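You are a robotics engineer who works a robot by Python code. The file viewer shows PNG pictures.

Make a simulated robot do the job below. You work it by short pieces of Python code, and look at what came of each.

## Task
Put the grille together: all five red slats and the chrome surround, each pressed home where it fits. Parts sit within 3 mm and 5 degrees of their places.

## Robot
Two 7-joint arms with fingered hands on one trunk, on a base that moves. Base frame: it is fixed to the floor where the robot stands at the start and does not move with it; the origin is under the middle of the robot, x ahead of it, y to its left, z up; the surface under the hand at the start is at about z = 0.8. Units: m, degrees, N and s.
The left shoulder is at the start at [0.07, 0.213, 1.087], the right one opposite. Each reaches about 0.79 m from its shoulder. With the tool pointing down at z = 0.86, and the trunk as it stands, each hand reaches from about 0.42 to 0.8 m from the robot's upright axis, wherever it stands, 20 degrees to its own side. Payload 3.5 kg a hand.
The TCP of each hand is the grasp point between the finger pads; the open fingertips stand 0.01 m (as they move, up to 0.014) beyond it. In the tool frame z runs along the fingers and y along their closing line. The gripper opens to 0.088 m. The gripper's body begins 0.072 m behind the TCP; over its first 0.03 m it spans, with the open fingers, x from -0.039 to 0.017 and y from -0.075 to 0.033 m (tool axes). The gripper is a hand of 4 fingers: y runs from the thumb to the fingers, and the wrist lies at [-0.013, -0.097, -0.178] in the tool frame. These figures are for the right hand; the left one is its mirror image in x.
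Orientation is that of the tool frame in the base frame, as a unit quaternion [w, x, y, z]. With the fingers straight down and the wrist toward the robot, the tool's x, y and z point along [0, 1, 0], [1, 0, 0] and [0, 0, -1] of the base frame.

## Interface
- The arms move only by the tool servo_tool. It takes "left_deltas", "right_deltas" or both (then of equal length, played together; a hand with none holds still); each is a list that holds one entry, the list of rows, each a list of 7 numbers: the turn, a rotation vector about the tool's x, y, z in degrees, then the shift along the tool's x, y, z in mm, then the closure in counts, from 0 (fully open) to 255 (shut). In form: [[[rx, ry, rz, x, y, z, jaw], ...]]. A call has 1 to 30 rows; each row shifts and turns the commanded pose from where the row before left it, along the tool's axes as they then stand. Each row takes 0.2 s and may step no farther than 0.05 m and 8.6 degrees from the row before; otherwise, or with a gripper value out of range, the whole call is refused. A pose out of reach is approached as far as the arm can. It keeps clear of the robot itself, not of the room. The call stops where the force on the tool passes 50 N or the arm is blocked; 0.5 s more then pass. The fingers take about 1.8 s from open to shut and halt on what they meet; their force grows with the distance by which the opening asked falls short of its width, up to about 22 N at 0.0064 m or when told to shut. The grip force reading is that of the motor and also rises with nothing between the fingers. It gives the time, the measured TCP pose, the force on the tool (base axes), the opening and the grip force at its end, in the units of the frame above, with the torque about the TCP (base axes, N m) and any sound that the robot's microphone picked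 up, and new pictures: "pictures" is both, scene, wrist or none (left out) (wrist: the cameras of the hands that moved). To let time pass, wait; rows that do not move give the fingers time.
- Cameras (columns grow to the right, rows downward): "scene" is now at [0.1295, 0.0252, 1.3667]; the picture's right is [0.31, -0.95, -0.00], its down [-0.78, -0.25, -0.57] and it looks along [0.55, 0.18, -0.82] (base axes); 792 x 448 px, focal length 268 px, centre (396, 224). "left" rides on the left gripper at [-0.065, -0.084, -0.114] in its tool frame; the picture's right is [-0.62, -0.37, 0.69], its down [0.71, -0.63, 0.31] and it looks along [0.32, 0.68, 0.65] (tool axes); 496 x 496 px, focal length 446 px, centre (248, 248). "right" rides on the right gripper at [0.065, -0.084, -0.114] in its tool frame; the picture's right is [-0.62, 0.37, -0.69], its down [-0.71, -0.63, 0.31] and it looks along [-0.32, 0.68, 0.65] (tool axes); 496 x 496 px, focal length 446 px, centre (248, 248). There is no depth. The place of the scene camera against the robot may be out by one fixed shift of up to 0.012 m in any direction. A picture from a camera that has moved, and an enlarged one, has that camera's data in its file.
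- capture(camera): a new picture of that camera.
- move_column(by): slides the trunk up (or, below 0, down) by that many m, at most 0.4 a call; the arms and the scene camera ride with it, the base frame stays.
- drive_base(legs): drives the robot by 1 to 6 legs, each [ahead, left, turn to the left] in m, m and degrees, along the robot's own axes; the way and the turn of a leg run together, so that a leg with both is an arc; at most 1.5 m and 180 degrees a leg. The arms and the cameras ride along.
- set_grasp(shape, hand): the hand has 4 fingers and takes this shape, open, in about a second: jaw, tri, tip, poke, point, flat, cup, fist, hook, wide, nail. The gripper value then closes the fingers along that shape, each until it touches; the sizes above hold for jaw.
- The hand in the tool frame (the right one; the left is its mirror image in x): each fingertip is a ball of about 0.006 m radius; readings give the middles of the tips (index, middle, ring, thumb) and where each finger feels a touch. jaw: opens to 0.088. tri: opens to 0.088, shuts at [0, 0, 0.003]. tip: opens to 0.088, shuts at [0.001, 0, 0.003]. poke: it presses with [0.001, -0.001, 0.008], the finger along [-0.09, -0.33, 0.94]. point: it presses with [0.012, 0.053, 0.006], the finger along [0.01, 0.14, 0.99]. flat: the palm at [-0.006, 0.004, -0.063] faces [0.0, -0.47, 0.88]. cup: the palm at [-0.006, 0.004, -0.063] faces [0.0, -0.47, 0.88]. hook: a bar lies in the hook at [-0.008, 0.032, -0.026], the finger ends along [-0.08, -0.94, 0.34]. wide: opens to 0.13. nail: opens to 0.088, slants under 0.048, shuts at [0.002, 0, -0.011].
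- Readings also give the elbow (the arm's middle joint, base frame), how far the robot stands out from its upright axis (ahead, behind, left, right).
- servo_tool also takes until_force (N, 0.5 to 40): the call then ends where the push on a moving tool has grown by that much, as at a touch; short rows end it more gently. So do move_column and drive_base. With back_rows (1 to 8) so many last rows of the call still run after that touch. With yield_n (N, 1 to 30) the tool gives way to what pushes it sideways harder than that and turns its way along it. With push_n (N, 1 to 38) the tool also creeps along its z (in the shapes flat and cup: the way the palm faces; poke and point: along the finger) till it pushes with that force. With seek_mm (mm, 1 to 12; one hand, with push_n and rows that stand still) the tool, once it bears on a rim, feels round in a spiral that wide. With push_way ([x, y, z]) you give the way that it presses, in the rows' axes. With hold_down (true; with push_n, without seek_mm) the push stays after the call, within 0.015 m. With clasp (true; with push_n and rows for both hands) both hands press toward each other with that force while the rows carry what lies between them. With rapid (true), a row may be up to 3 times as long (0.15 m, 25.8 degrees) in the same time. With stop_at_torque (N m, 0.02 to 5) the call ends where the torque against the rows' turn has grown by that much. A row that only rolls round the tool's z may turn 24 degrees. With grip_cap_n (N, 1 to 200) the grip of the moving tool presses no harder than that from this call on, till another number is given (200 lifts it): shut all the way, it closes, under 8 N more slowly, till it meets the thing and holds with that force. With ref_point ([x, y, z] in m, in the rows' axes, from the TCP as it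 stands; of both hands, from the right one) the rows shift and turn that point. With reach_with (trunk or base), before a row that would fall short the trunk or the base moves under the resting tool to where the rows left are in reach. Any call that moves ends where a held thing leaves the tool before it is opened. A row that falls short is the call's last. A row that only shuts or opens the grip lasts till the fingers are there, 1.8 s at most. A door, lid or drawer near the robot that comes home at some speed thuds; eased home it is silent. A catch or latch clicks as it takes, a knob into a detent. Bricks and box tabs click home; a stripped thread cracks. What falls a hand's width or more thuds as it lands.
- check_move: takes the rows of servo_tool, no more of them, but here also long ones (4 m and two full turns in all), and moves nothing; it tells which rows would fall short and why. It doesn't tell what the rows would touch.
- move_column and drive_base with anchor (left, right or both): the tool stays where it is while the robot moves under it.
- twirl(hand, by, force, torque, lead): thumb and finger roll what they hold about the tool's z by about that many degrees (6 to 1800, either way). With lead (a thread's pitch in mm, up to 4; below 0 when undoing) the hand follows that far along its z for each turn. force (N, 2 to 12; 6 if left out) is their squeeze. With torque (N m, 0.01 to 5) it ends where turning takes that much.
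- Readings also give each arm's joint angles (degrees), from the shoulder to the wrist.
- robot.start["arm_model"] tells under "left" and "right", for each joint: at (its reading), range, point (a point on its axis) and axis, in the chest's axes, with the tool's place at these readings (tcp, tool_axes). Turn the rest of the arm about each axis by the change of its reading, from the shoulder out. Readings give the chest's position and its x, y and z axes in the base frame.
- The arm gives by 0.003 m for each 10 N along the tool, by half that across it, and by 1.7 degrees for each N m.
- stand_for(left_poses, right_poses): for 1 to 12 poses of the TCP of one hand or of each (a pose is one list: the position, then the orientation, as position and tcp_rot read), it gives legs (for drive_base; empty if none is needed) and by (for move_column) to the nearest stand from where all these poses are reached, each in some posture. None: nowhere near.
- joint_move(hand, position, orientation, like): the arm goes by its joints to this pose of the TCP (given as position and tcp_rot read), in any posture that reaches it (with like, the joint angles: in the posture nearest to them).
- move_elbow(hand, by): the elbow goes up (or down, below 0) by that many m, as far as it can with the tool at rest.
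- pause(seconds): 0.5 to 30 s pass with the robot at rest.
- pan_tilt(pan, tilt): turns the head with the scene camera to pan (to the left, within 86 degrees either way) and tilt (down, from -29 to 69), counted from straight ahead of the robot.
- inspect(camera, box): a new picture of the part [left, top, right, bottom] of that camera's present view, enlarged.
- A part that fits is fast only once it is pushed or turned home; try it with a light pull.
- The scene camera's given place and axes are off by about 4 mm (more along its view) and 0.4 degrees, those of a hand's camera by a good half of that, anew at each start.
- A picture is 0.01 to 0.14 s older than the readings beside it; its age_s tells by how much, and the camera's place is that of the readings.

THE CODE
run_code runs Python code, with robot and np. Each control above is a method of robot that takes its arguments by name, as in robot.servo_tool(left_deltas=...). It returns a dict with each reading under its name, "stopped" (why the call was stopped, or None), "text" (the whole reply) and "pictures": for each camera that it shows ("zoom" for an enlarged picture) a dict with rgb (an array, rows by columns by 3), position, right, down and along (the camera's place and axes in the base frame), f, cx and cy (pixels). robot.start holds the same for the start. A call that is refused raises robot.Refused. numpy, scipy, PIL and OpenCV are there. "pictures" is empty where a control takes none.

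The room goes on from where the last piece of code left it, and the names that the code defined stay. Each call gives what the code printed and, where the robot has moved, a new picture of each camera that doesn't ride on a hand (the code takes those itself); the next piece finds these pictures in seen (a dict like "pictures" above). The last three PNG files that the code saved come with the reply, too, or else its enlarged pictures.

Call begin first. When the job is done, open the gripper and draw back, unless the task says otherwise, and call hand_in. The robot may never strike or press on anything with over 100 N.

Request:
begin()

```text
The code runs in /workdir/runs/start0.
time_s: 0.0
left_position: [0.4588, 0.3258, 1.1063]
left_tcp_rot: [-0.001, 0.707, 0.707, 0.001]
left_ft_force: [-0.1, -0.1, 0.2]
left_moment: [-0.02, 0.0, 0.01]
left_grip_width: 0.0875
left_grip_force: 0.0
left_shape: jaw
left_fingertips: [[-0.0043, 0.0486, 0.0021], [0.0094, 0.0501, 0.0029], [0.0237, 0.0498, -0.0006], [0.0003, -0.0496, 0.0013]]
left_joint angles: [169.9, -10.2, -43.3, 111.8, -41.5, -26.9, -5.5]
left_elbow: [0.1408, 0.18, 1.3722]
right_position: [0.5402, -0.1515, 1.0755]
right_tcp_rot: [0.0, 0.707, 0.707, -0.002]
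right_ft_force: [-0.1, -0.8, 0.5]
right_moment: [-0.02, -0.03, 0.0]
right_grip_width: 0.0875
right_grip_force: 0.2
right_shape: jaw
right_fingertips: [[0.0051, 0.0488, 0.0021], [-0.009, 0.0506, 0.0029], [-0.0227, 0.0498, -0.0004], [0.0001, -0.0497, 0.0009]]
right_joint angles: [166.2, -12.4, -3.6, 103.3, -11.6, -25.0, 12.3]
right_elbow: [0.1655, -0.1499, 1.3576]
trunk travel left (down, up): [-0.65, 0.19]
robot x, y, heading: [0.0006, 0.0, -0.0]
stands out: [0.605, 0.265, 0.378, 0.276]
chest position: [0.0024, 0.0006, 1.0862]
chest axes: [[1.0, 0.0, -0.0024], [0.0, 1.0, -0.0005], [0.0024, 0.0005, 1.0]]
head pan, tilt: [17.8, 54.8]
at 0 s; pictures: scene
```

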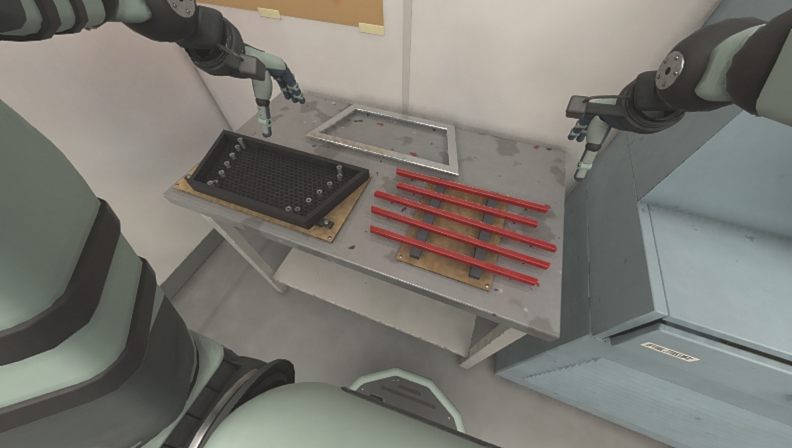

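```python
from PIL import Image
import json
print({k:(v if k not in('pictures','text') else None) for k,v in robot.start.items()})
p=robot.start['pictures']['scene']
print({k:v for k,v in p.items() if k!='rgb'})
def save(p,name,scale=1):
    im=Image.fromarray(np.asarray(p['rgb']).astype(np.uint8))
    if scale!=1: im=im.resize((int(im.width*scale),int(im.height*scale)),Image.LANCZOS)
    im.save(name)
Z={}
for n,b in dict(h=[165,110,385,250],s=[355,155,575,300],c=[290,90,480,200]).items():
    r=robot.inspect(camera='scene',box=b); Z[n]=r['pictures']['zoom']; print(Z[n]['rgb'].shape,{k:v for k,v in Z[n].items() if k!='rgb'})
    save(Z[n],n+'.png')
```

```text
{'stopped': None, 'text': None, 'time_s': 0.0, 'left_position': [0.4588, 0.3258, 1.1063], 'left_tcp_rot': [-0.001, 0.707, 0.707, 0.001], 'left_ft_force': [-0.1, -0.1, 0.2], 'left_moment': [-0.02, 0.0, 0.01], 'left_grip_width': 0.0875, 'left_grip_force': 0.0, 'left_shape': 'jaw', 'left_fingertips': [[-0.0043, 0.0486, 0.0021], [0.0094, 0.0501, 0.0029], [0.0237, 0.0498, -0.0006], [0.0003, -0.0496, 0.0013]], 'left_joint angles': [169.9, -10.2, -43.3, 111.8, -41.5, -26.9, -5.5], 'left_elbow': [0.1408, 0.18, 1.3722], 'right_position': [0.5402, -0.1515, 1.0755], 'right_tcp_rot': [0.0, 0.707, 0.707, -0.002], 'right_ft_force': [-0.1, -0.8, 0.5], 'right_moment': [-0.02, -0.03, 0.0], 'right_grip_width': 0.0875, 'right_grip_force': 0.2, 'right_shape': 'jaw', 'right_fingertips': [[0.0051, 0.0488, 0.0021], [-0.009, 0.0506, 0.0029], [-0.0227, 0.0498, -0.0004], [0.0001, -0.0497, 0.0009]], 'right_joint angles': [166.2, -12.4, -3.6, 103.3, -11.6, -25.0, 12.3], 'right_elbow': [0.1655, -0.1499, 1.3576], 'trunk travel left (down, up)': [-0.65, 0.19], 'robot x, y, heading': [0.0006, 0.0, -0.0], 'stands out': [0.605, 0.265, 0.378, 0.276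], 'chest position': [0.0024, 0.0006, 1.0862], 'chest axes': [[1.0, 0.0, -0.0024], [0.0, 1.0, -0.0005], [0.0024, 0.0005, 1.0]], 'head pan, tilt': [17.8, 54.8], 'pictures': None, 'arm_model': {'left': {'at': [169.87, -10.25, -43.26, 111.79, -41.52, -26.94, -5.48], 'range': [[-66.0, 170.0], [-23.0, 147.0], [-147.0, 147.0], [2.0, 144.0], [-84.0, 84.0], [-115.0, 115.0], [-172.0, 172.0]], 'point': [[0.0674, 0.1448, 0.0004], [0.0674, 0.2123, 0.0004], [0.0825, 0.1965, 0.0862], [0.1391, 0.1792, 0.2862], [0.2895, 0.3351, 0.2313], [0.3544, 0.3382, 0.1996], [0.3877, 0.3382, 0.1559]], 'axis': [[0.0, -1.0, -0.0005], [-0.9848, -0.0001, 0.1735], [-0.1707, 0.1784, -0.969], [-0.6524, 0.7165, 0.2468], [0.4326, 0.0847, 0.8976], [0.076, -0.9955, 0.0572], [-0.6049, -0.0004, 0.7963]], 'slides': [False, False, False, False, False, False, False], 'tcp': [0.452, 0.3257, 0.0222], 'tool_axes': [[0.0, 1.0, 0.0006], [1.0, 0.0, 0.0038], [0.0038, 0.0006, -1.0]]}, 'right': {'at': [166.16, -12.36, -3.6, 103.29, -11.65, -25.04, 12.33], 'range': [[-66.0, 170.0], [-23.0, 147.0], [-147.0, 147.0], [2.0, 144.0], [-84.0, 84.0], [-115.0, 115.0], [-172.0, 172.0]], 'point': [[0.0674, -0.146, 0.0002], [0.0674, -0.2134, 0.0002], [0.0878, -0.1945, 0.0842], [0.1638, -0.1522, 0.2738], [0.3748, -0.1707, 0.2025], [0.4382, -0.1641, 0.1685], [0.4715, -0.1641, 0.1247]], 'axis': [[0.0, -1.0, -0.0005], [0.9715, 0.0001, -0.2369], [0.2314, 0.2135, 0.9491], [0.0103, 0.975, -0.2219], [-0.4488, -0.1938, -0.8724], [0.1703, -0.9769, 0.1294], [0.6049, 0.0, -0.7963]], 'slides': [False, False, False, False, False, False, False], 'tcp': [0.5358, -0.1515, -0.009], 'tool_axes': [[-0.0002, 1.0, -0.0002], [1.0, 0.0002, 0.0039], [0.0039, -0.0002, -1.0]]}}}
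{'position': array([0.1295, 0.0252, 1.3667]), 'right': array([ 3.064e-01, -9.519e-01, -3.000e-04]), 'down': array([-0.7792, -0.2506, -0.5745]), 'along': array([ 0.5468,  0.1762, -0.8185]), 'f': 267.6, 'cx': 396.0, 'cy': 224.0, 'age_s': 0.086}
(448, 792, 3) {'position': array([0.1295, 0.0252, 1.3667]), 'right': array([ 3.064e-01, -9.519e-01, -3.000e-04]), 'down': array([-0.7792, -0.2506, -0.5745]), 'along': array([ 0.5468,  0.1762, -0.8185]), 'f': 856.3, 'cx': 783.2, 'cy': 364.8, 'age_s': 0.086}
(448, 792, 3) {'position': array([0.1295, 0.0252, 1.3667]), 'right': array([ 3.064e-01, -9.519e-01, -3.000e-04]), 'down': array([-0.7792, -0.2506, -0.5745]), 'along': array([ 0.5468,  0.1762, -0.8185]), 'f': 826.7, 'cx': 182.8, 'cy': 213.2, 'age_s': 0.086}
(448, 792, 3) {'position': array([0.1295, 0.0252, 1.3667]), 'right': array([ 3.064e-01, -9.519e-01, -3.000e-04]), 'down': array([-0.7792, -0.2506, -0.5745]), 'along': array([ 0.5468,  0.1762, -0.8185]), 'f': 1089.8, 'cx': 440.8, 'cy': 545.7, 'age_s': 0.086}
at 0 s; pictures: h.png, s.png, c.png
```

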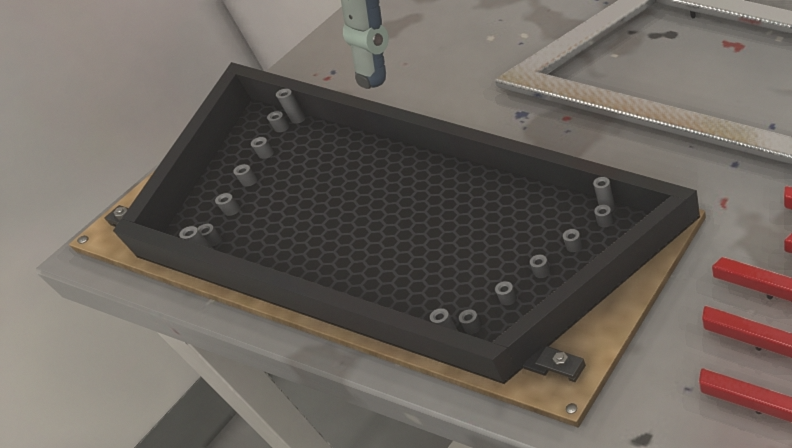

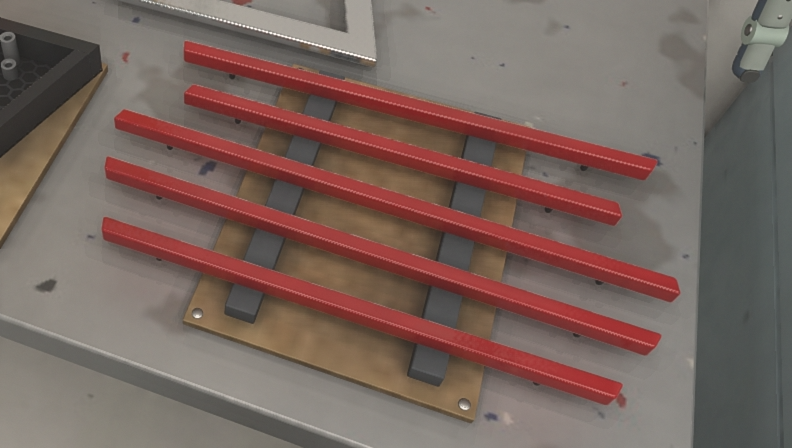

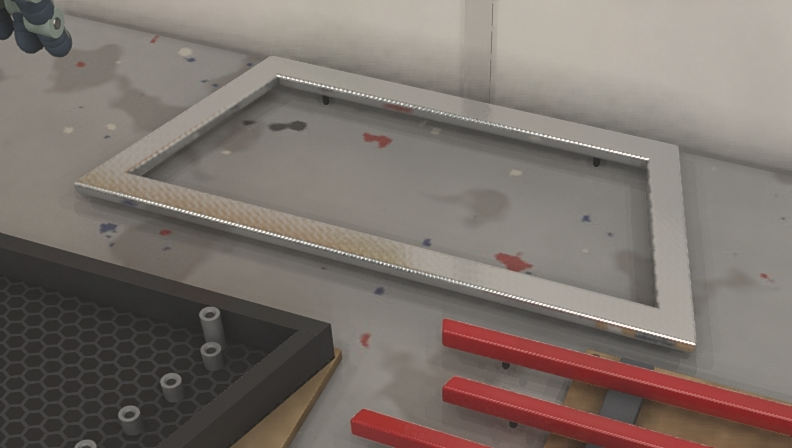

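```python
import cv2
from scipy.spatial.transform import Rotation as Rot
def ray(p,u,v):
    d=np.array(p['along'])+np.array(p['right'])*(u-p['cx'])/p['f']+np.array(p['down'])*(v-p['cy'])/p['f']
    return np.array(p['position']),d/np.linalg.norm(d)
def onz(p,u,v,z):
    o,d=ray(p,u,v); return o+d*(z-o[2])/d[2]
def proj(p,X):
    X=np.asarray(X,float); d=X-np.array(p['position']); a=d@np.array(p['along'])
    return np.stack([p['cx']+p['f']*(d@np.array(p['right']))/a,p['cy']+p['f']*(d@np.array(p['down']))/a],-1)
def tri(obs):
    A=np.zeros((3,3));b=np.zeros(3)
    for p,u,v in obs:
        o,d=ray(p,u,v); M=np.eye(3)-np.outer(d,d); A+=M;b+=M@o
    X=np.linalg.solve(A,b)
    return X,[np.round(np.linalg.norm(np.cross(X-ray(p,u,v)[0],ray(p,u,v)[1]))*1000,1) for p,u,v in obs]
np.set_printoptions(precision=4,suppress=True,linewidth=160)
for n,(u,v) in dict(a=(232,64),b=(697,190),c=(503,358),d=(116,229)).items(): print('h',n,onz(Z['h'],u,v,0.85))
for u,v in [(276,117),(260,143),(242,170),(224,199),(205,229),(602,211),(571,235),(538,261),(504,288),(468,315)]: print(onz(Z['h'],u,v,0.835))
for (a,b) in [((185,47),(655,165)),((186,91),(620,210)),((118,115),(678,285)),((107,163),(658,342)),((104,224),(619,390))]:
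    A=onz(Z['s'],*a,0.84);B=onz(Z['s'],*b,0.84);print(A,B,np.linalg.norm(A-B))
for u,v in [(272,57),(679,146),(695,343),(76,184)]: print('c',onz(Z['c'],u,v,0.82))
L=robot.capture(camera='left')['pictures']['left'];R=robot.capture(camera='right')['pictures']['right']
save(L,'l.png');save(R,'r.png')
print({k:v for k,v in L.items() if k!='rgb'},{k:v for k,v in R.items() if k!='rgb'})
```

```text
h a [0.6519 0.7602 0.85  ]
h b [0.6269 0.2633 0.85  ]
h c [0.4169 0.3361 0.85  ]
h d [0.4362 0.7057 0.85  ]
[0.6112 0.6878 0.835 ]
[0.5754 0.6786 0.835 ]
[0.5396 0.6707 0.835 ]
[0.5037 0.6616 0.835 ]
[0.4684 0.6531 0.835 ]
[0.5918 0.3394 0.835 ]
[0.5577 0.3524 0.835 ]
[0.5225 0.3654 0.835 ]
[0.4878 0.3781 0.835 ]
[0.4542 0.3918 0.835 ]
[0.6571 0.1931 0.84  ] [ 0.6442 -0.2115  0.84  ] 0.4047958693653037
[0.6056 0.1757 0.84  ] [ 0.5887 -0.1853  0.84  ] 0.3613213940250724
[0.5615 0.2222 0.84  ] [ 0.5313 -0.2269  0.84  ] 0.4501084844398357
[0.51   0.2125 0.84  ] [ 0.4784 -0.2126  0.84  ] 0.4262897213232585
[0.4531 0.1933 0.84  ] [ 0.4326 -0.1872  0.84  ] 0.3810611984560941
c [0.9569 0.4502 0.82  ]
c [0.9385 0.0792 0.82  ]
c [0.7157 0.0258 0.82  ]
c [0.7416 0.5286 0.82  ]
{'position': array([0.3744, 0.2617, 1.2186]), 'right': array([-0.3688, -0.6207, -0.6919]), 'down': array([-0.6299,  0.7143, -0.3049]), 'along': array([ 0.6835,  0.3234, -0.6544]), 'f': 446.0, 'cx': 248.0, 'cy': 248.0, 'age_s': 0.076} {'position': array([ 0.4571, -0.0858,  1.1891]), 'right': array([ 0.3693, -0.6175,  0.6946]), 'down': array([-0.6297, -0.7159, -0.3016]), 'along': array([ 0.6834, -0.326 , -0.6532]), 'f': 446.0, 'cx': 248.0, 'cy': 248.0, 'age_s': 0.098}
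at 0 s; pictures: l.png, r.png
```

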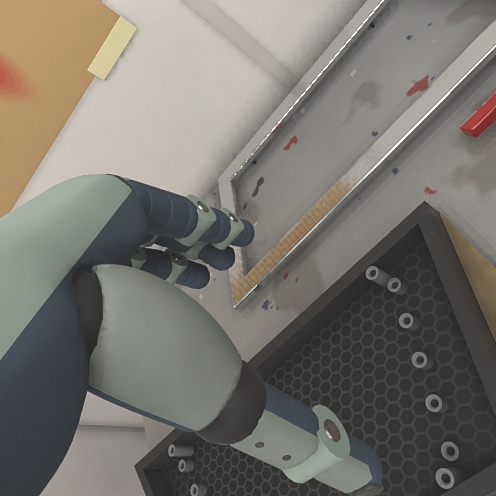

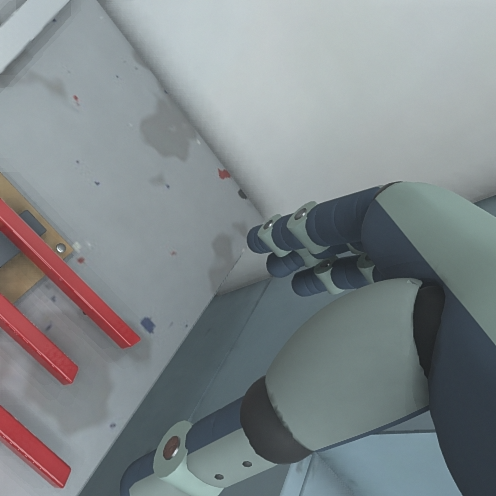

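```python
def zoom(cam,box,name=None):
    p=robot.inspect(camera=cam,box=[float(b) for b in box])['pictures']['zoom']
    if name: save(p,name)
    return p
a=zoom('left',[350,240,496,496],'a.png')
b=zoom('scene',[355,160,475,250],'b.png')
c=zoom('scene',[460,190,570,295],'c.png')
print(a['rgb'].shape)
```

```text
(496, 496, 3)
at 0 s; pictures: a.png, b.png, c.png
```

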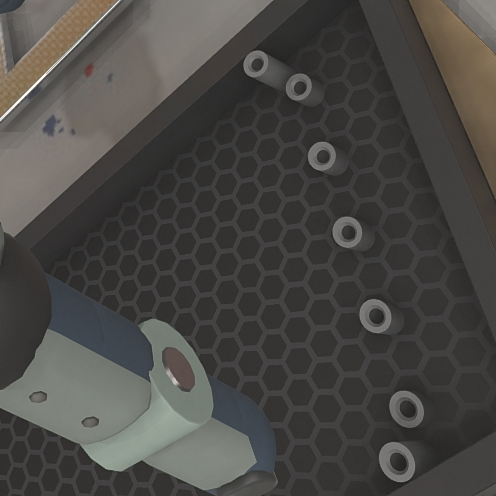

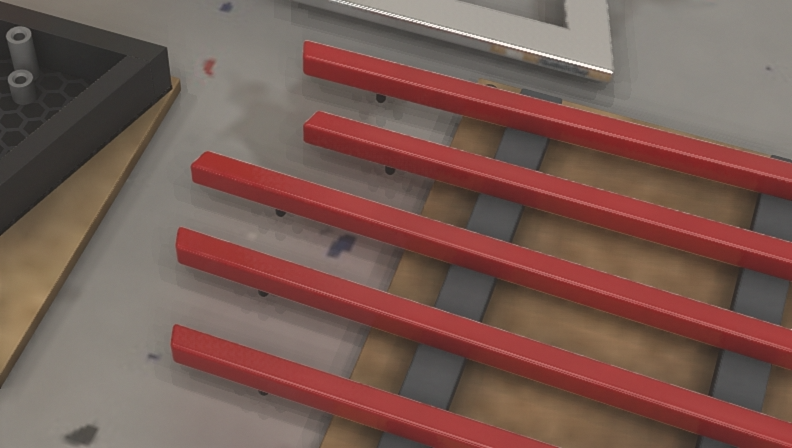

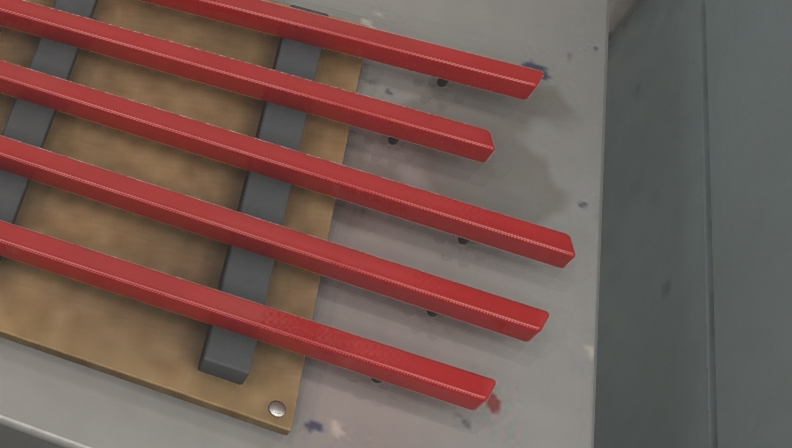

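```python
r=robot.pan_tilt(pan=65,tilt=50); V1=r['pictures']['scene']; save(V1,'a.png')
r=robot.pan_tilt(pan=-40,tilt=45); V2=r['pictures']['scene']; save(V2,'b.png')
r=robot.pan_tilt(pan=25,tilt=50); V3=r['pictures']['scene']
print(r['text'])
for V in (V1,V2,V3): print({k:v for k,v in V.items() if k!='rgb'})
```

```text
time_s: 5.5
left_position: [0.4591, 0.326, 1.1065]
left_tcp_rot: [0.0, 0.707, 0.707, 0.0]
left_ft_force: [0.0, -0.7, -0.2]
left_moment: [0.0, 0.02, 0.02]
left_grip_width: 0.0875
left_grip_force: 0.1
left_shape: jaw
left_fingertips: [[-0.0043, 0.0486, 0.0021], [0.0094, 0.0501, 0.0029], [0.0237, 0.0498, -0.0006], [0.0003, -0.0496, 0.0013]]
left_joint angles: [169.8, -10.2, -43.3, 111.6, -41.5, -27.1, -5.4]
left_elbow: [0.1438, 0.1787, 1.3702]
right_position: [0.5403, -0.1513, 1.0753]
right_tcp_rot: [0.0, 0.707, 0.707, -0.002]
right_ft_force: [-0.1, -0.1, -0.3]
right_moment: [-0.01, -0.01, -0.01]
right_grip_width: 0.0875
right_grip_force: 0.0
right_shape: jaw
right_fingertips: [[0.0051, 0.0488, 0.0021], [-0.009, 0.0506, 0.0029], [-0.0227, 0.0498, -0.0004], [0.0001, -0.0497, 0.0009]]
right_joint angles: [166.1, -12.4, -3.6, 103.2, -11.6, -25.1, 12.4]
right_elbow: [0.1669, -0.152, 1.3629]
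trunk travel left (down, up): [-0.65, 0.19]
robot x, y, heading: [0.0006, 0.0, -0.0]
stands out: [0.605, 0.265, 0.379, 0.276]
chest position: [0.0025, 0.0006, 1.0862]
chest axes: [[1.0, 0.0, -0.0024], [0.0, 1.0, -0.0005], [0.0024, 0.0005, 1.0]]
head pan, tilt: [24.9, 49.9]
{'position': array([0.0895, 0.0784, 1.3738]), 'right': array([ 0.9067, -0.4218, -0.002 ]), 'down': array([-0.3244, -0.6942, -0.6425]), 'along': array([ 0.2696,  0.5832, -0.7663]), 'f': 267.6, 'cx': 396.0, 'cy': 224.0, 'age_s': 0.07}
{'position': array([ 0.1229, -0.0575,  1.3813]), 'right': array([-0.6418, -0.7669,  0.0019]), 'down': array([-0.5448,  0.4542, -0.705 ]), 'along': array([ 0.5397, -0.4535, -0.7092]), 'f': 267.6, 'cx': 396.0, 'cy': 224.0, 'age_s': 0.092}
{'position': array([0.131 , 0.0367, 1.3737]), 'right': array([ 0.4204, -0.9074, -0.0006]), 'down': array([-0.696 , -0.3221, -0.6417]), 'along': array([ 0.5821,  0.2702, -0.7669]), 'f': 267.6, 'cx': 396.0, 'cy': 224.0, 'age_s': 0.086}
at 6 s; pictures: scene, a.png, b.png
```

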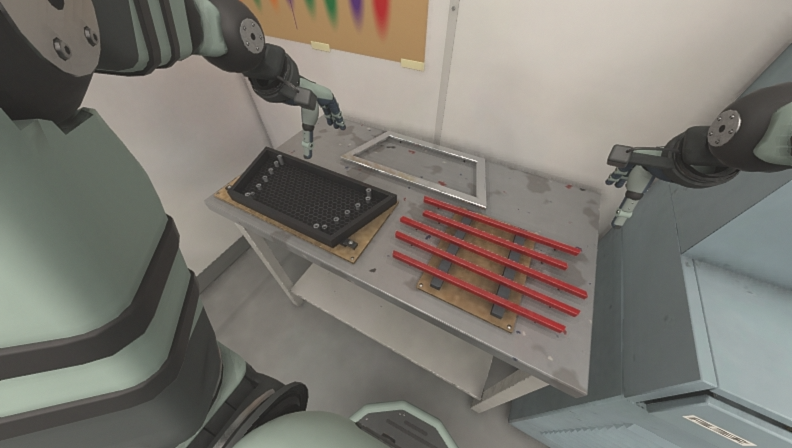

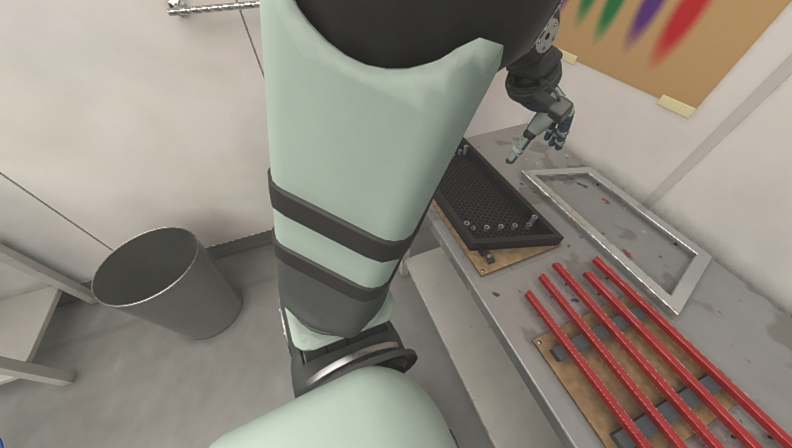

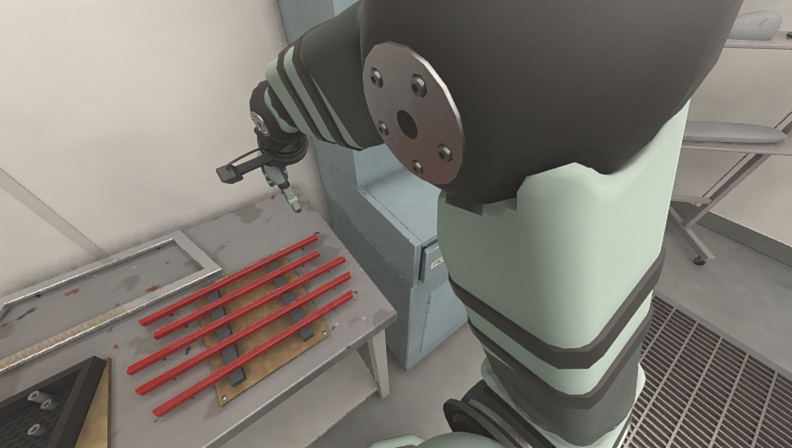

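```python
print('bin foot',onz(V1,215,338,0),onz(V1,242,305,0),'wall',onz(V1,250,247,0))
print('table',[onz(V3,u,v,0.8) for u,v in [(206,200),(587,394),(600,195),(325,122)]])
print('cab',onz(V2,408,366,0),onz(V2,468,322,0))
ST={}
def upd(r):
    for k,v in r.items():
        if k not in('pictures','text'): ST[k]=v
    return r
upd(r)
def q2R(q): return Rot.from_quat([q[1],q[2],q[3],q[0]]).as_matrix()
def R2q(R):
    q=Rot.from_matrix(R).as_quat(); return [float(q[3]),float(q[0]),float(q[1]),float(q[2])]
def pose(h): return np.array(ST[h+'_position'],float),q2R(ST[h+'_tcp_rot'])
RD=np.array([[0,1,0],[1,0,0],[0,0,-1.]])
def Rz(a): return Rot.from_euler('z',a,degrees=True).as_matrix()
def Rx(a): return Rot.from_euler('x',a,degrees=True).as_matrix()
def Ry(a): return Rot.from_euler('y',a,degrees=True).as_matrix()
JAW={'left':0,'right':0}
def mkrows(p0,R0,p1,R1,jaw,mm=30,deg=7,n=None):
    rv=Rot.from_matrix(R0.T@R1).as_rotvec()
    if n is None: n=max(1,int(np.ceil(np.linalg.norm(p1-p0)*1000/mm)),int(np.ceil(np.degrees(np.linalg.norm(rv))/deg)))
    rows=[];R=R0.copy()
    for i in range(n):
        d=R.T@(p1-p0)/n*1000
        rows.append([*map(float,np.degrees(rv/n)),*map(float,d),int(jaw)])
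        R=R@Rot.from_rotvec(rv/n).as_matrix()
    return rows
for h,y in(('right',0.0),('left',0.0)):
  for yaw in (0,90,135,180,-90):
    p,Rr=pose(h)
    s=1 if h=='right' else -1
    r=robot.stand_for(**{h+'_poses':[[0.55,y,0.85]+R2q(Rz(s*yaw)@RD)]})
    print(h,yaw,r['text'])
```

```text
bin foot [-0.5479  0.836   0.    ] [-0.4121  0.96    0.    ] wall [-0.3341  1.3404  0.    ]
table [array([0.411 , 0.8001, 0.8   ]), array([ 0.3458, -0.2475,  0.8   ]), array([ 0.9351, -0.2812,  0.8   ]), array([0.9395, 0.733 , 0.8   ])]
cab [ 0.4058 -0.3723  0.    ] [ 0.3622 -0.7625  0.    ]
right 0 legs: []
by: 0.0
right 90 legs: [[0.075, 0.0, 0.0]]
by: 0.0
right 135 legs: [[0.075, 0.0, 0.0], [0.0, 0.0, 15.0]]
by: 0.0
right 180 legs: [[0.075, 0.075, 0.0], [0.0, 0.0, 15.0]]
by: 0.0
right -90 legs: [[0.075, 0.075, 0.0]]
by: 0.0
left 0 legs: []
by: 0.0
left 90 legs: [[0.075, 0.0, 0.0]]
by: 0.0
left 135 legs: [[0.075, 0.0, 0.0], [0.0, 0.0, -15.0]]
by: 0.0
left 180 legs: [[0.075, -0.075, 0.0], [0.0, 0.0, -15.0]]
by: 0.0
left -90 legs: [[0.075, -0.075, 0.0]]
by: 0.0
at 6 s; pictures: scene
```

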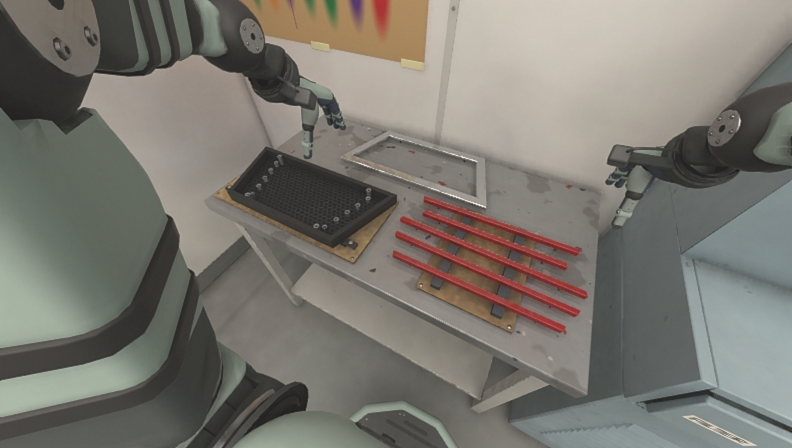

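```python
from scipy.optimize import least_squares
AM=robot.start['arm_model']
def fk(h,q,chest=None,links=False):
    m=AM[h]; R=np.eye(3); t=np.zeros(3); pts=[]
    for i in range(7):
        a=np.array(m['axis'][i]);a=a/np.linalg.norm(a);c=np.array(m['point'][i])
        pts.append(R@c+t)
        Ri=Rot.from_rotvec(a*np.radians(q[i]-m['at'][i])).as_matrix()
        t=R@(c-Ri@c)+t; R=R@Ri
    p=R@np.array(m['tcp'])+t; Rt=R@np.array(m['tool_axes']).T
    if chest is None: chest=(np.array(ST['chest position']),np.array(ST['chest axes']).T)
    if links: return [chest[0]+chest[1]@x for x in pts+[p]]
    return chest[0]+chest[1]@p, chest[1]@Rt
for h in('left','right'): print(fk(h,ST[h+'_joint angles']),pose(h))
def ik(h,p,R,q0,chest=None,w=0.0003,margin=3):
    rg=np.array(AM[h]['range']);lo=rg[:,0]+margin;hi=rg[:,1]-margin
    q0=np.clip(q0,lo+1e-3,hi-1e-3)
    def f(q):
        pp,RR=fk(h,q,chest)
        return np.r_[(pp-p)*10,Rot.from_matrix(RR@R.T).as_rotvec()*2,w*(q-q0)*0.3]
    s=least_squares(f,q0,bounds=(lo,hi),max_nfev=60)
    pp,RR=fk(h,s.x,chest)
    return s.x,np.linalg.norm(pp-p)*1000,np.degrees(Rot.from_matrix(RR@R.T).magnitude())
for cz in (1.086,1.2):
  ch=(np.array([0.06,0.26,cz]),np.eye(3))
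  for h,pp in(('right',[0.57,0.0,0.85]),('left',[0.53,0.52,0.85])):
    s=1 if h=='right' else -1
    for sg in(1,-1):
      q=np.array(ST[h+'_joint angles'])
      for yaw in range(0,181,30):
        q,e,a=ik(h,np.array(pp),Rz(s*sg*yaw)@RD,q,ch)
        print(cz,h,sg*yaw,np.round(q),round(e,1),round(a,1))
```

```text
(array([0.4547, 0.3269, 1.1074]), array([[-0.0013,  1.    , -0.0001],
       [ 1.    ,  0.0013,  0.0006],
       [ 0.0006, -0.0001, -1.    ]])) (array([0.4591, 0.326 , 1.1065]), array([[ 0.,  1.,  0.],
       [ 1.,  0.,  0.],
       [ 0.,  0., -1.]]))
(array([ 0.5386, -0.1509,  1.076 ]), array([[ 0.0012,  1.    ,  0.0011],
       [ 1.    , -0.0012, -0.0012],
       [-0.0012,  0.0011, -1.    ]])) (array([ 0.5403, -0.1513,  1.0753]), array([[-0.    ,  1.    , -0.0028],
       [ 1.    , -0.    , -0.0028],
       [-0.0028, -0.0028, -1.    ]]))
1.086 right 0 [138.   1. -14. 117. -14.  15.  -7.] 0.0 0.0
1.086 right 30 [135.  10. -20. 109. -34.   1. -42.] 0.0 0.0
1.086 right 60 [129.  15. -22.  94. -49. -20. -61.] 0.0 0.0
1.086 right 90 [119.  19. -17.  74. -60. -44. -71.] 0.0 0.0
1.086 right 120 [109.  24.   2.  55. -60. -74. -84.] 0.0 0.0
1.086 right 150 [ 103.   21.   13.   44.  -54.  -97. -106.] 0.0 0.0
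1.086 right 180 [ 100.   14.   10.   38.  -61. -110. -122.] 0.0 0.0
1.086 right 0 [138.   1. -14. 117. -14.  15.  -7.] 0.0 0.0
1.086 right -30 [138. -11.  -7. 117.   8.  10.  35.] 0.0 0.0
1.086 right -60 [134. -17.  -2. 109.  23. -12.  65.] 0.0 0.0
1.086 right -90 [128. -17.   0.  94.  33. -37.  83.] 0.0 0.0
1.086 right -120 [120. -15.  -2.  77.  42. -61.  96.] 0.0 0.0
1.086 right -150 [111. -11.  -6.  60.  46. -84. 111.] 0.0 0.0
1.086 right -180 [105.  -5.  -6.  46.  50. -99. 129.] 0.0 0.0
1.086 left 0 [136. -13. -28. 126. -33.  22.  -6.] 0.0 0.0
1.086 left 30 [133.   0. -33. 117. -51.   8. -43.] 0.0 0.0
1.086 left 60 [127.   6. -35. 103. -63. -12. -62.] 0.0 0.0
1.086 left 90 [120.   9. -33.  84. -74. -32. -72.] 0.0 0.0
1.086 left 120 [113.  14. -23.  65. -81. -55. -79.] 0.0 0.0
1.086 left 150 [109.  17.  -5.  56. -76. -83. -94.] 0.0 0.0
1.086 left 180 [ 107.   10.   -8.   53.  -81.  -93. -111.] 0.0 0.0
1.086 left 0 [136. -13. -28. 126. -33.  22.  -6.] 0.0 0.0
1.086 left -30 [139. -20. -13. 126.  -2.  15.  39.] 0.0 0.0
1.086 left -60 [139. -20.  -2. 119.  19.  -7.  69.] 0.0 0.0
1.086 left -90 [134. -19.   0. 106.  28. -32.  89.] 0.0 0.0
1.086 left -120 [127. -14.   1.  91.  35. -55. 105.] 0.0 0.0
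1.086 left -150 [120.  -8.   2.  77.  42. -73. 119.] 0.0 0.0
1.086 left -180 [115.   2.   7.  67.  51. -84. 135.] 0.0 0.0
1.2 right 0 [117.   2. -13. 108. -15.  28.  -6.] 0.0 0.0
1.2 right 30 [113.   9. -21.  99. -41.  14. -42.] 0.0 0.0
1.2 right 60 [107.  12. -24.  83. -56.  -8. -60.] 0.0 0.0
1.2 right 90 [ 98.  16. -21.  59. -68. -31. -68.] 0.0 0.0
1.2 right 120 [ 89.  23.   6.  40. -58. -71. -89.] 0.0 0.0
1.2 right 150 [  84.   17.   14.   28.  -46.  -93. -117.] 0.0 0.0
1.2 right 180 [  81.   10.    5.   20.  -50. -102. -137.] 0.0 0.0
1.2 right 0 [117.   2. -13. 108. -15.  28.  -6.] 0.0 0.0
1.2 right -30 [117.  -7.  -3. 108.  16.  21.  38.] 0.0 0.0
1.2 right -60 [114. -10.   4.  99.  34.  -1.  66.] 0.0 0.0
1.2 right -90 [108. -10.   8.  83.  46. -26.  82.] 0.0 0.0
1.2 right -120 [100. -10.   5.  63.  53. -51.  93.] 0.0 0.0
1.2 right -150 [ 91.  -9.  -5.  43.  50. -79. 111.] 0.0 0.0
1.2 right -180 [ 85.  -3.  -3.  28.  45. -96. 136.] 0.0 0.0
1.2 left 0 [115.  -8. -24. 117. -27.  36.  -3.] 0.0 0.0
1.2 left 30 [111.   2. -31. 107. -53.  22. -44.] 0.0 0.0
1.2 left 60 [106.   6. -35.  92. -67.   2. -63.] 0.0 0.0
1.2 left 90 [ 99.   8. -36.  72. -77. -17. -72.] 0.0 0.0
1.2 left 120 [ 93.  14. -24.  50. -81. -45. -80.] 0.0 0.0
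1.2 left 150 [  90.   16.   -6.   41.  -72.  -76. -100.] 0.0 0.0
1.2 left 180 [  87.    9.  -10.   35.  -78.  -87. -115.] 0.0 0.0
1.2 left 0 [115.  -8. -24. 117. -27.  36.  -3.] 0.0 0.0
1.2 left -30 [116. -20. -13. 117.   6.  27.  48.] 0.0 0.0
1.2 left -60 [116. -20.  -4. 109.  24.   3.  77.] 0.0 0.0
1.2 left -90 [113. -17.   0.  97.  32. -23.  94.] 0.0 0.0
1.2 left -120 [108. -12.   2.  81.  38. -46. 108.] 0.0 0.0
1.2 left -150 [102.  -5.   5.  66.  44. -65. 122.] 0.0 0.0
1.2 left -180 [ 98.   3.  12.  55.  50. -76. 137.] 0.0 0.0
at 6 s; pictures: none, as the robot has not moved
```

```python
CAM={'left':dict(p=np.array([-0.065,-0.084,-0.114])),'right':dict(p=np.array([0.065,-0.084,-0.114]))}
for h,P in(('left',L),('right',R)):
    p,Rt=np.array(robot.start[h+'_position']),q2R(robot.start[h+'_tcp_rot'])
    Rc=np.stack([P['right'],P['down'],P['along']],1)
    U,_,Vt=np.linalg.svd(Rt.T@Rc); CAM[h]['R']=U@Vt; CAM[h]['p']=Rt.T@(P['position']-p)
    print(h,CAM[h])
def lookpose(h,X,Rt,dist,uv=None):
    if uv is None: uv=(120,270) if h=='right' else (376,270)
    d=np.array([(uv[0]-248)/446,(uv[1]-248)/446,1]);d/=np.linalg.norm(d)
    return np.asarray(X)-Rt@(CAM[h]['p']+CAM[h]['R']@d*dist)
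def brief(r,hs=('left','right')):
    s='t=%.1f stop=%s'%(r['time_s'],r['stopped'])
    for h in hs:
        p,Rt=pose(h); e=Rot.from_matrix(Rt@RD.T).as_euler('ZYX',degrees=True)
        s+='\n %s p=%s ypr=%s F=%s M=%s w=%.4f gf=%.1f'%(h,p,np.round(e,2),ST[h+'_ft_force'],ST[h+'_moment'],ST[h+'_grip_width'],ST[h+'_grip_force'])
    known=set(robot.start.keys())
    for k in r:
        if k not in known: s+='\n  %s: %s'%(k,r[k])
    print(s)
def goto(mm=30,deg=7,quiet=False,kw={},**T):
    # T: left=(p,R), right=(p,R)
    n=1
    for h,(p1,R1) in T.items():
        p0,R0=pose(h); n=max(n,len(mkrows(p0,R0,np.asarray(p1,float),R1,0,mm,deg)))
    rows={h:mkrows(*pose(h),np.asarray(p1,float),R1,JAW[h],n=n) for h,(p1,R1) in T.items()}
    for i in range(0,n,30):
        r=upd(robot.servo_tool(**{h+'_deltas':[rw[i:i+30]] for h,rw in rows.items()},**kw))
        if r['stopped']: break
    if not quiet or r['stopped']: brief(r,T.keys())
    return r
pr=lookpose('right',[0.54,-0.17,0.83],RD,0.33); pl=lookpose('left',[0.56,0.17,0.83],RD,0.33)
print(pr,pl)
```

```text
left {'p': array([-0.0638, -0.0844, -0.1125]), 'R': array([[-0.6226,  0.7134,  0.3215],
       [-0.3688, -0.6299,  0.6835],
       [ 0.6902,  0.307 ,  0.6553]])}
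right {'p': array([ 0.0654, -0.0834, -0.1135]), 'R': array([[-0.6194, -0.715 , -0.3241],
       [ 0.3673, -0.6289,  0.6853],
       [-0.6938,  0.3054,  0.6522]])}
[ 0.4495 -0.1778  0.9909] [0.4712 0.1774 0.9927]
at 6 s; pictures: none, as the robot has not moved
```

```python
r=goto(left=(pl,RD),right=(pr,RD))
def cap(h,name=None,box=None):
    if box is None: p=robot.capture(camera=h)['pictures'][h]
    else: p=zoom(h,box)
    p=dict(p); p['cam']=h; p['base']=ST['robot x, y, heading']
    if h!='scene': p['tp'],p['tR']=pose(h)
    if name: save(p,name)
    return p
S1={h:cap(h,h+'.png') for h in('left','right')}
for h in S1:
    P=S1[h]; print(P['tR'].T@(P['position']-P['tp']), P['tR'].T@np.stack([P['right'],P['down'],P['along']],1))
print(ST)
```

```text
t=7.4 stop=None
 left p=[0.4712 0.176  0.9942] ypr=[0.   0.   0.16] F=[-0.2, 0.6, 0.1] M=[0.04, 0.03, 0.01] w=0.0875 gf=0.0
 right p=[ 0.4498 -0.1781  0.9922] ypr=[-0.    0.08 -0.08] F=[0.5, 0.1, -0.1] M=[0.0, 0.02, 0.01] w=0.0875 gf=0.0
  left joints allow a turn about the tool's z of: [130.0, -10.0]
  right joints allow a turn about the tool's z of: [90.0, -210.0]
[-0.0641 -0.0831 -0.1133] [[-0.6218  0.7133  0.3232]
 [-0.37   -0.6313  0.6815]
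 [ 0.6903  0.3041  0.6565]]
[ 0.0638 -0.0836 -0.1161] [[-0.6205 -0.715  -0.3226]
 [ 0.3693 -0.6291  0.684 ]
 [-0.6919  0.3052  0.6543]]
{'stopped': None, 'time_s': 7.4, 'left_position': [0.4712, 0.176, 0.9942], 'left_tcp_rot': [-0.001, 0.707, 0.707, 0.001], 'left_ft_force': [-0.2, 0.6, 0.1], 'left_moment': [0.04, 0.03, 0.01], 'left_grip_width': 0.0875, 'left_grip_force': 0.0, 'left_shape': 'jaw', 'left_fingertips': [[-0.0043, 0.0486, 0.0021], [0.0094, 0.0501, 0.0029], [0.0237, 0.0498, -0.0006], [0.0003, -0.0496, 0.0013]], 'left_joint angles': [168.7, -15.6, -7.4, 127.0, -15.9, -4.7, 8.2], 'left_elbow': [0.1544, 0.1366, 1.3614], 'right_position': [0.4498, -0.1781, 0.9922], 'right_tcp_rot': [0.0, 0.707, 0.707, -0.001], 'right_ft_force': [0.5, 0.1, -0.1], 'right_moment': [0.0, 0.02, 0.01], 'right_grip_width': 0.0875, 'right_grip_force': 0.0, 'right_shape': 'jaw', 'right_fingertips': [[0.0051, 0.0488, 0.0021], [-0.009, 0.0506, 0.0029], [-0.0227, 0.0498, -0.0004], [0.0001, -0.0497, 0.0009]], 'right_joint angles': [169.7, 12.6, 16.5, 131.6, 20.6, -3.1, 1.2], 'right_elbow': [0.1504, -0.2713, 1.3662], 'trunk travel left (down, up)': [-0.65, 0.19], 'robot x, y, heading': [0.0006, 0.0, -0.0], 'stands out': [0.535, 0.265, 0.277, 0.332], 'chest position': [0.0017, -0.001, 1.0862], 'chest axes': [[1.0, 0.0, -0.0023], [0.0, 1.0, 0.0008], [0.0023, -0.0008, 1.0]], 'head pan, tilt': [24.9, 49.9], "left joints allow a turn about the tool's z of": [130.0, -10.0], "right joints allow a turn about the tool's z of": [90.0, -210.0]}
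at 7 s; pictures: scene, left.png, right.png
```

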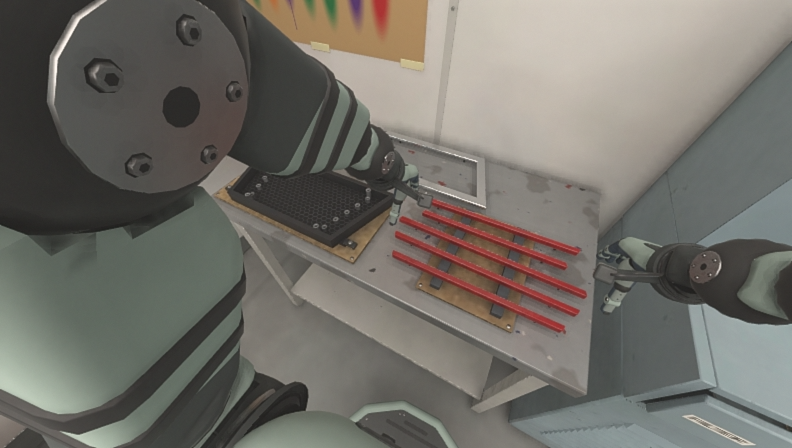

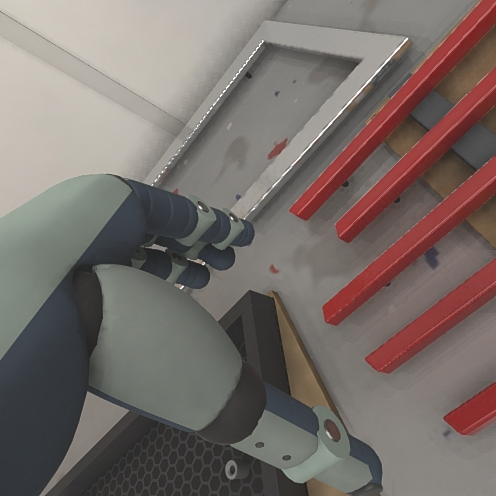

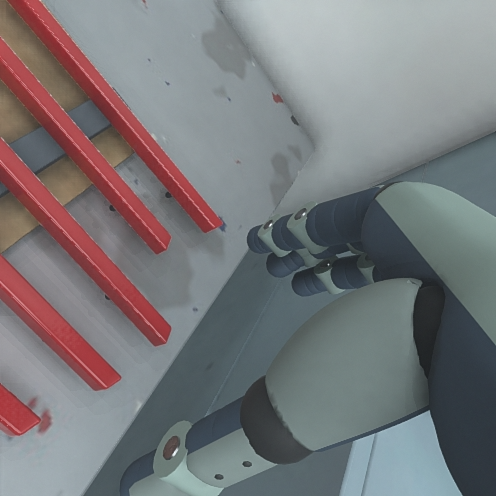

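```python
r=robot.capture(camera='right'); print(r['text'])
r=upd(robot.pause(seconds=0.5)); brief(r)
def cap(h,name=None,box=None):
    if box is None: r=robot.capture(camera=h); p=r['pictures'][h]
    else: r=robot.inspect(camera=h,box=[float(b) for b in box]); p=r['pictures']['zoom']
    upd(r)
    p=dict(p); p['cam']=h; p['base']=ST['robot x, y, heading']
    if h!='scene': p['tp'],p['tR']=pose(h)
    if name: save(p,name)
    return p
S1={h:cap(h) for h in('left','right')}
for h in S1:
    P=S1[h]; print(P['position'],P['tR'].T@(P['position']-P['tp']))
A1=cap('right','a.png',[90,150,240,300]);A2=cap('right','b.png',[0,270,180,450]);A3=cap('left','c.png',[270,160,470,380])
```

```text
taken
t=7.9 stop=None
 left p=[0.4712 0.1778 0.9932] ypr=[0.   0.   0.16] F=[-0.5, 0.6, 0.2] M=[0.03, 0.01, -0.03] w=0.0875 gf=0.1
 right p=[ 0.4495 -0.1774  0.9925] ypr=[0.   0.16 0.  ] F=[0.3, 0.1, -0.6] M=[0.0, -0.03, -0.02] w=0.0875 gf=0.1
  left_mean force: [-0.07, 0.65, 0.18]
  right_mean force: [0.07, -0.04, 0.28]
[0.3877 0.1127 1.1069] [-0.0648 -0.0835 -0.1139]
[ 0.3659 -0.1123  1.107 ] [ 0.0651 -0.0839 -0.1143]
at 8 s; pictures: scene, a.png, b.png, c.png
```

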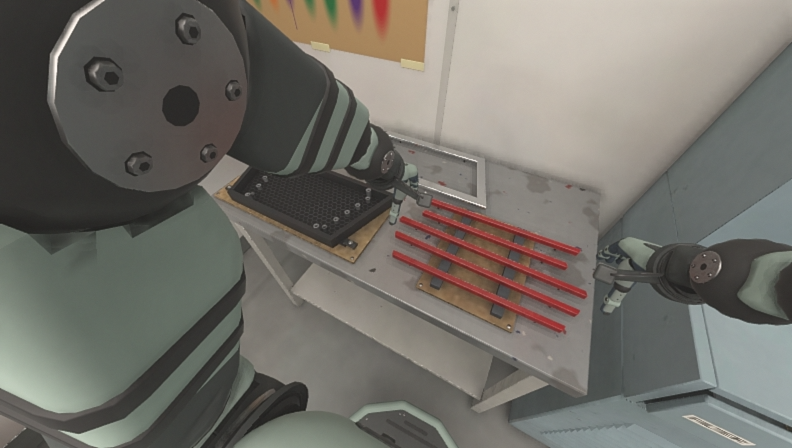

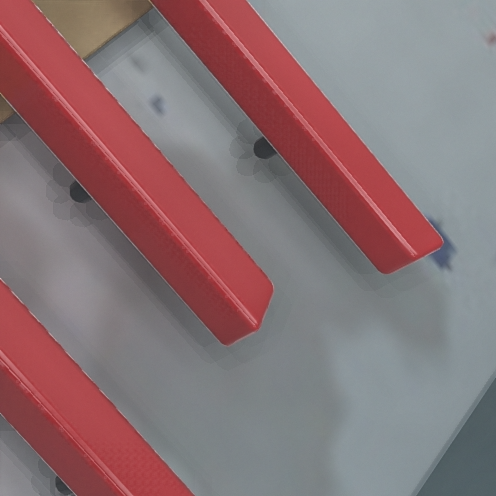

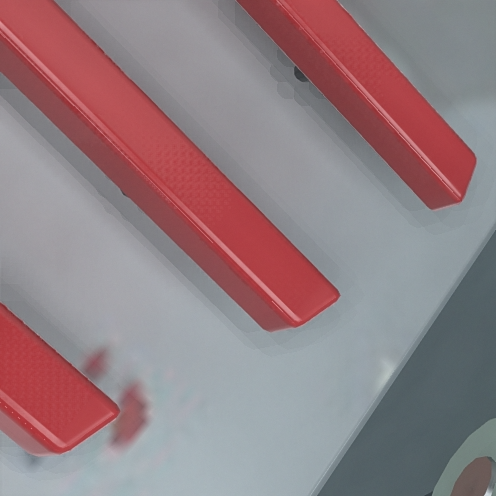

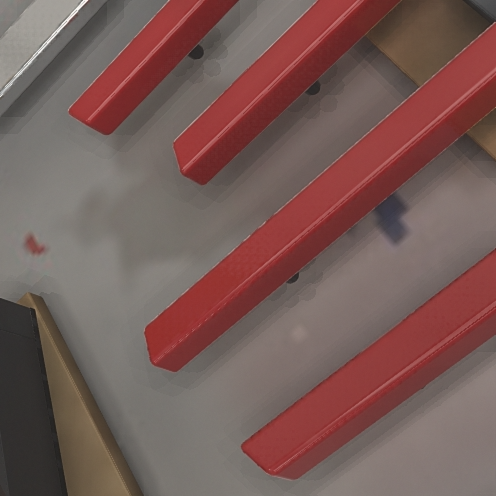

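```python
r=upd(robot.move_column(by=0.1)); brief(r)
H0=cap('scene')
r=upd(robot.drive_base(legs=[[0.0,0.5,0]])); brief(r); print(ST['robot x, y, heading'],ST['chest position'])
r=upd(robot.pan_tilt(pan=0,tilt=55))
r=upd(robot.pause(seconds=0.5))
S2={h:cap(h,h+'.png') for h in('left','right')}; H1=cap('scene')
print(ST['robot x, y, heading'],ST['chest position'],ST['stands out'])
```

```text
t=9.7 stop=None
 left p=[0.4717 0.1778 1.0926] ypr=[0.   0.08 0.08] F=[0.2, 0.8, -0.2] M=[-0.02, -0.01, -0.03] w=0.0875 gf=0.1
 right p=[ 0.4495 -0.1786  1.0907] ypr=[-0.    0.16 -0.16] F=[-0.1, 0.4, -0.8] M=[0.01, -0.03, 0.01] w=0.0875 gf=0.1
t=13.2 stop=None
 left p=[0.4704 0.6832 1.0931] ypr=[ 0.08 -0.    0.16] F=[-0.1, -0.1, -0.4] M=[0.0, 0.01, 0.01] w=0.0875 gf=0.0
 right p=[0.4489 0.3266 1.0922] ypr=[ 0.08  0.16 -0.16] F=[-0.5, 0.5, 0.4] M=[-0.04, -0.02, 0.04] w=0.0875 gf=0.0
[-0.0, 0.5054, -0.0] [0.0016, 0.5039, 1.1872]
[-0.0, 0.5055, -0.0] [0.002, 0.5035, 1.1864] [0.535, 0.265, 0.277, 0.334]
at 15 s; pictures: scene, left.png, right.png
```

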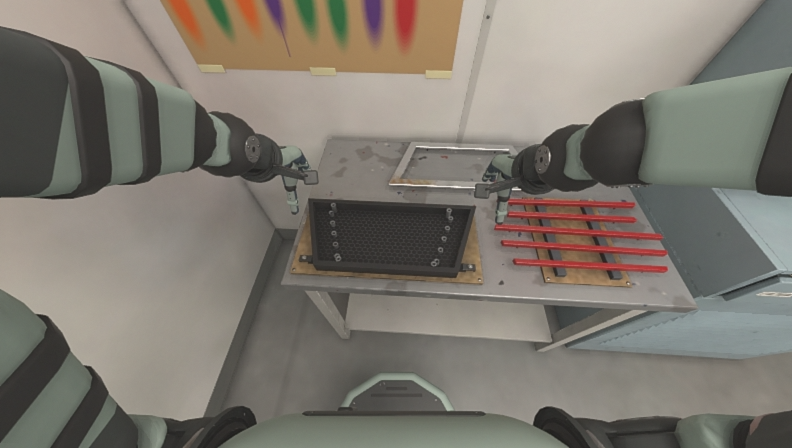

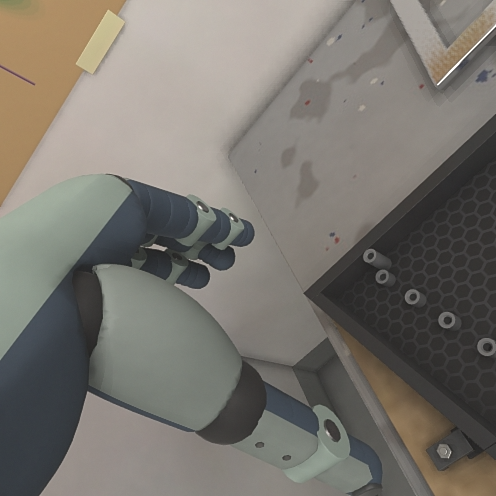

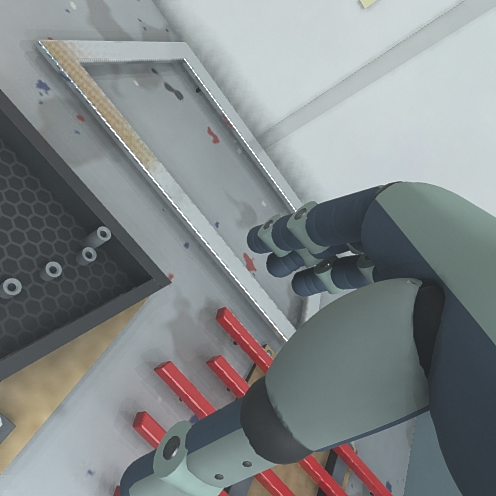

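```python
HZ=cap('scene','a.png',[285,180,495,298])
for a,b in [((370,257),(283,94)),((383,277),(275,117)),((413,297),(259,143)),((447,320),(242,170)),((486,346),(223,199))]:
    print(tri([(S2['left'],*a),(Z['h'],*b)]))
for a,b in [((104,234),(601,183)),((88,255),(602,211)),((54,269),(571,235)),((12,286),(538,261))]:
    print(tri([(S2['right'],*a),(Z['h'],*b)]))
B1=cap('left','b.png',[350,235,450,335]);B2=cap('right','c.png',[30,210,130,310])
```

```text
(array([0.6312, 0.6895, 0.8452]), [np.float64(1.1), np.float64(1.1)])
(array([0.6153, 0.6958, 0.8291]), [np.float64(0.8), np.float64(0.8)])
(array([0.5795, 0.6869, 0.8288]), [np.float64(0.6), np.float64(0.6)])
(array([0.5439, 0.6783, 0.8287]), [np.float64(0.5), np.float64(0.5)])
(array([0.508 , 0.6698, 0.8289]), [np.float64(0.3), np.float64(0.3)])
(array([0.6105, 0.3483, 0.8455]), [np.float64(2.4), np.float64(2.4)])
(array([0.5936, 0.3431, 0.8287]), [np.float64(3.0), np.float64(3.0)])
(array([0.5593, 0.3559, 0.8295]), [np.float64(2.4), np.float64(2.4)])
(array([0.5241, 0.3695, 0.8293]), [np.float64(2.4), np.float64(2.4)])
at 15 s; pictures: a.png, b.png, c.png
```

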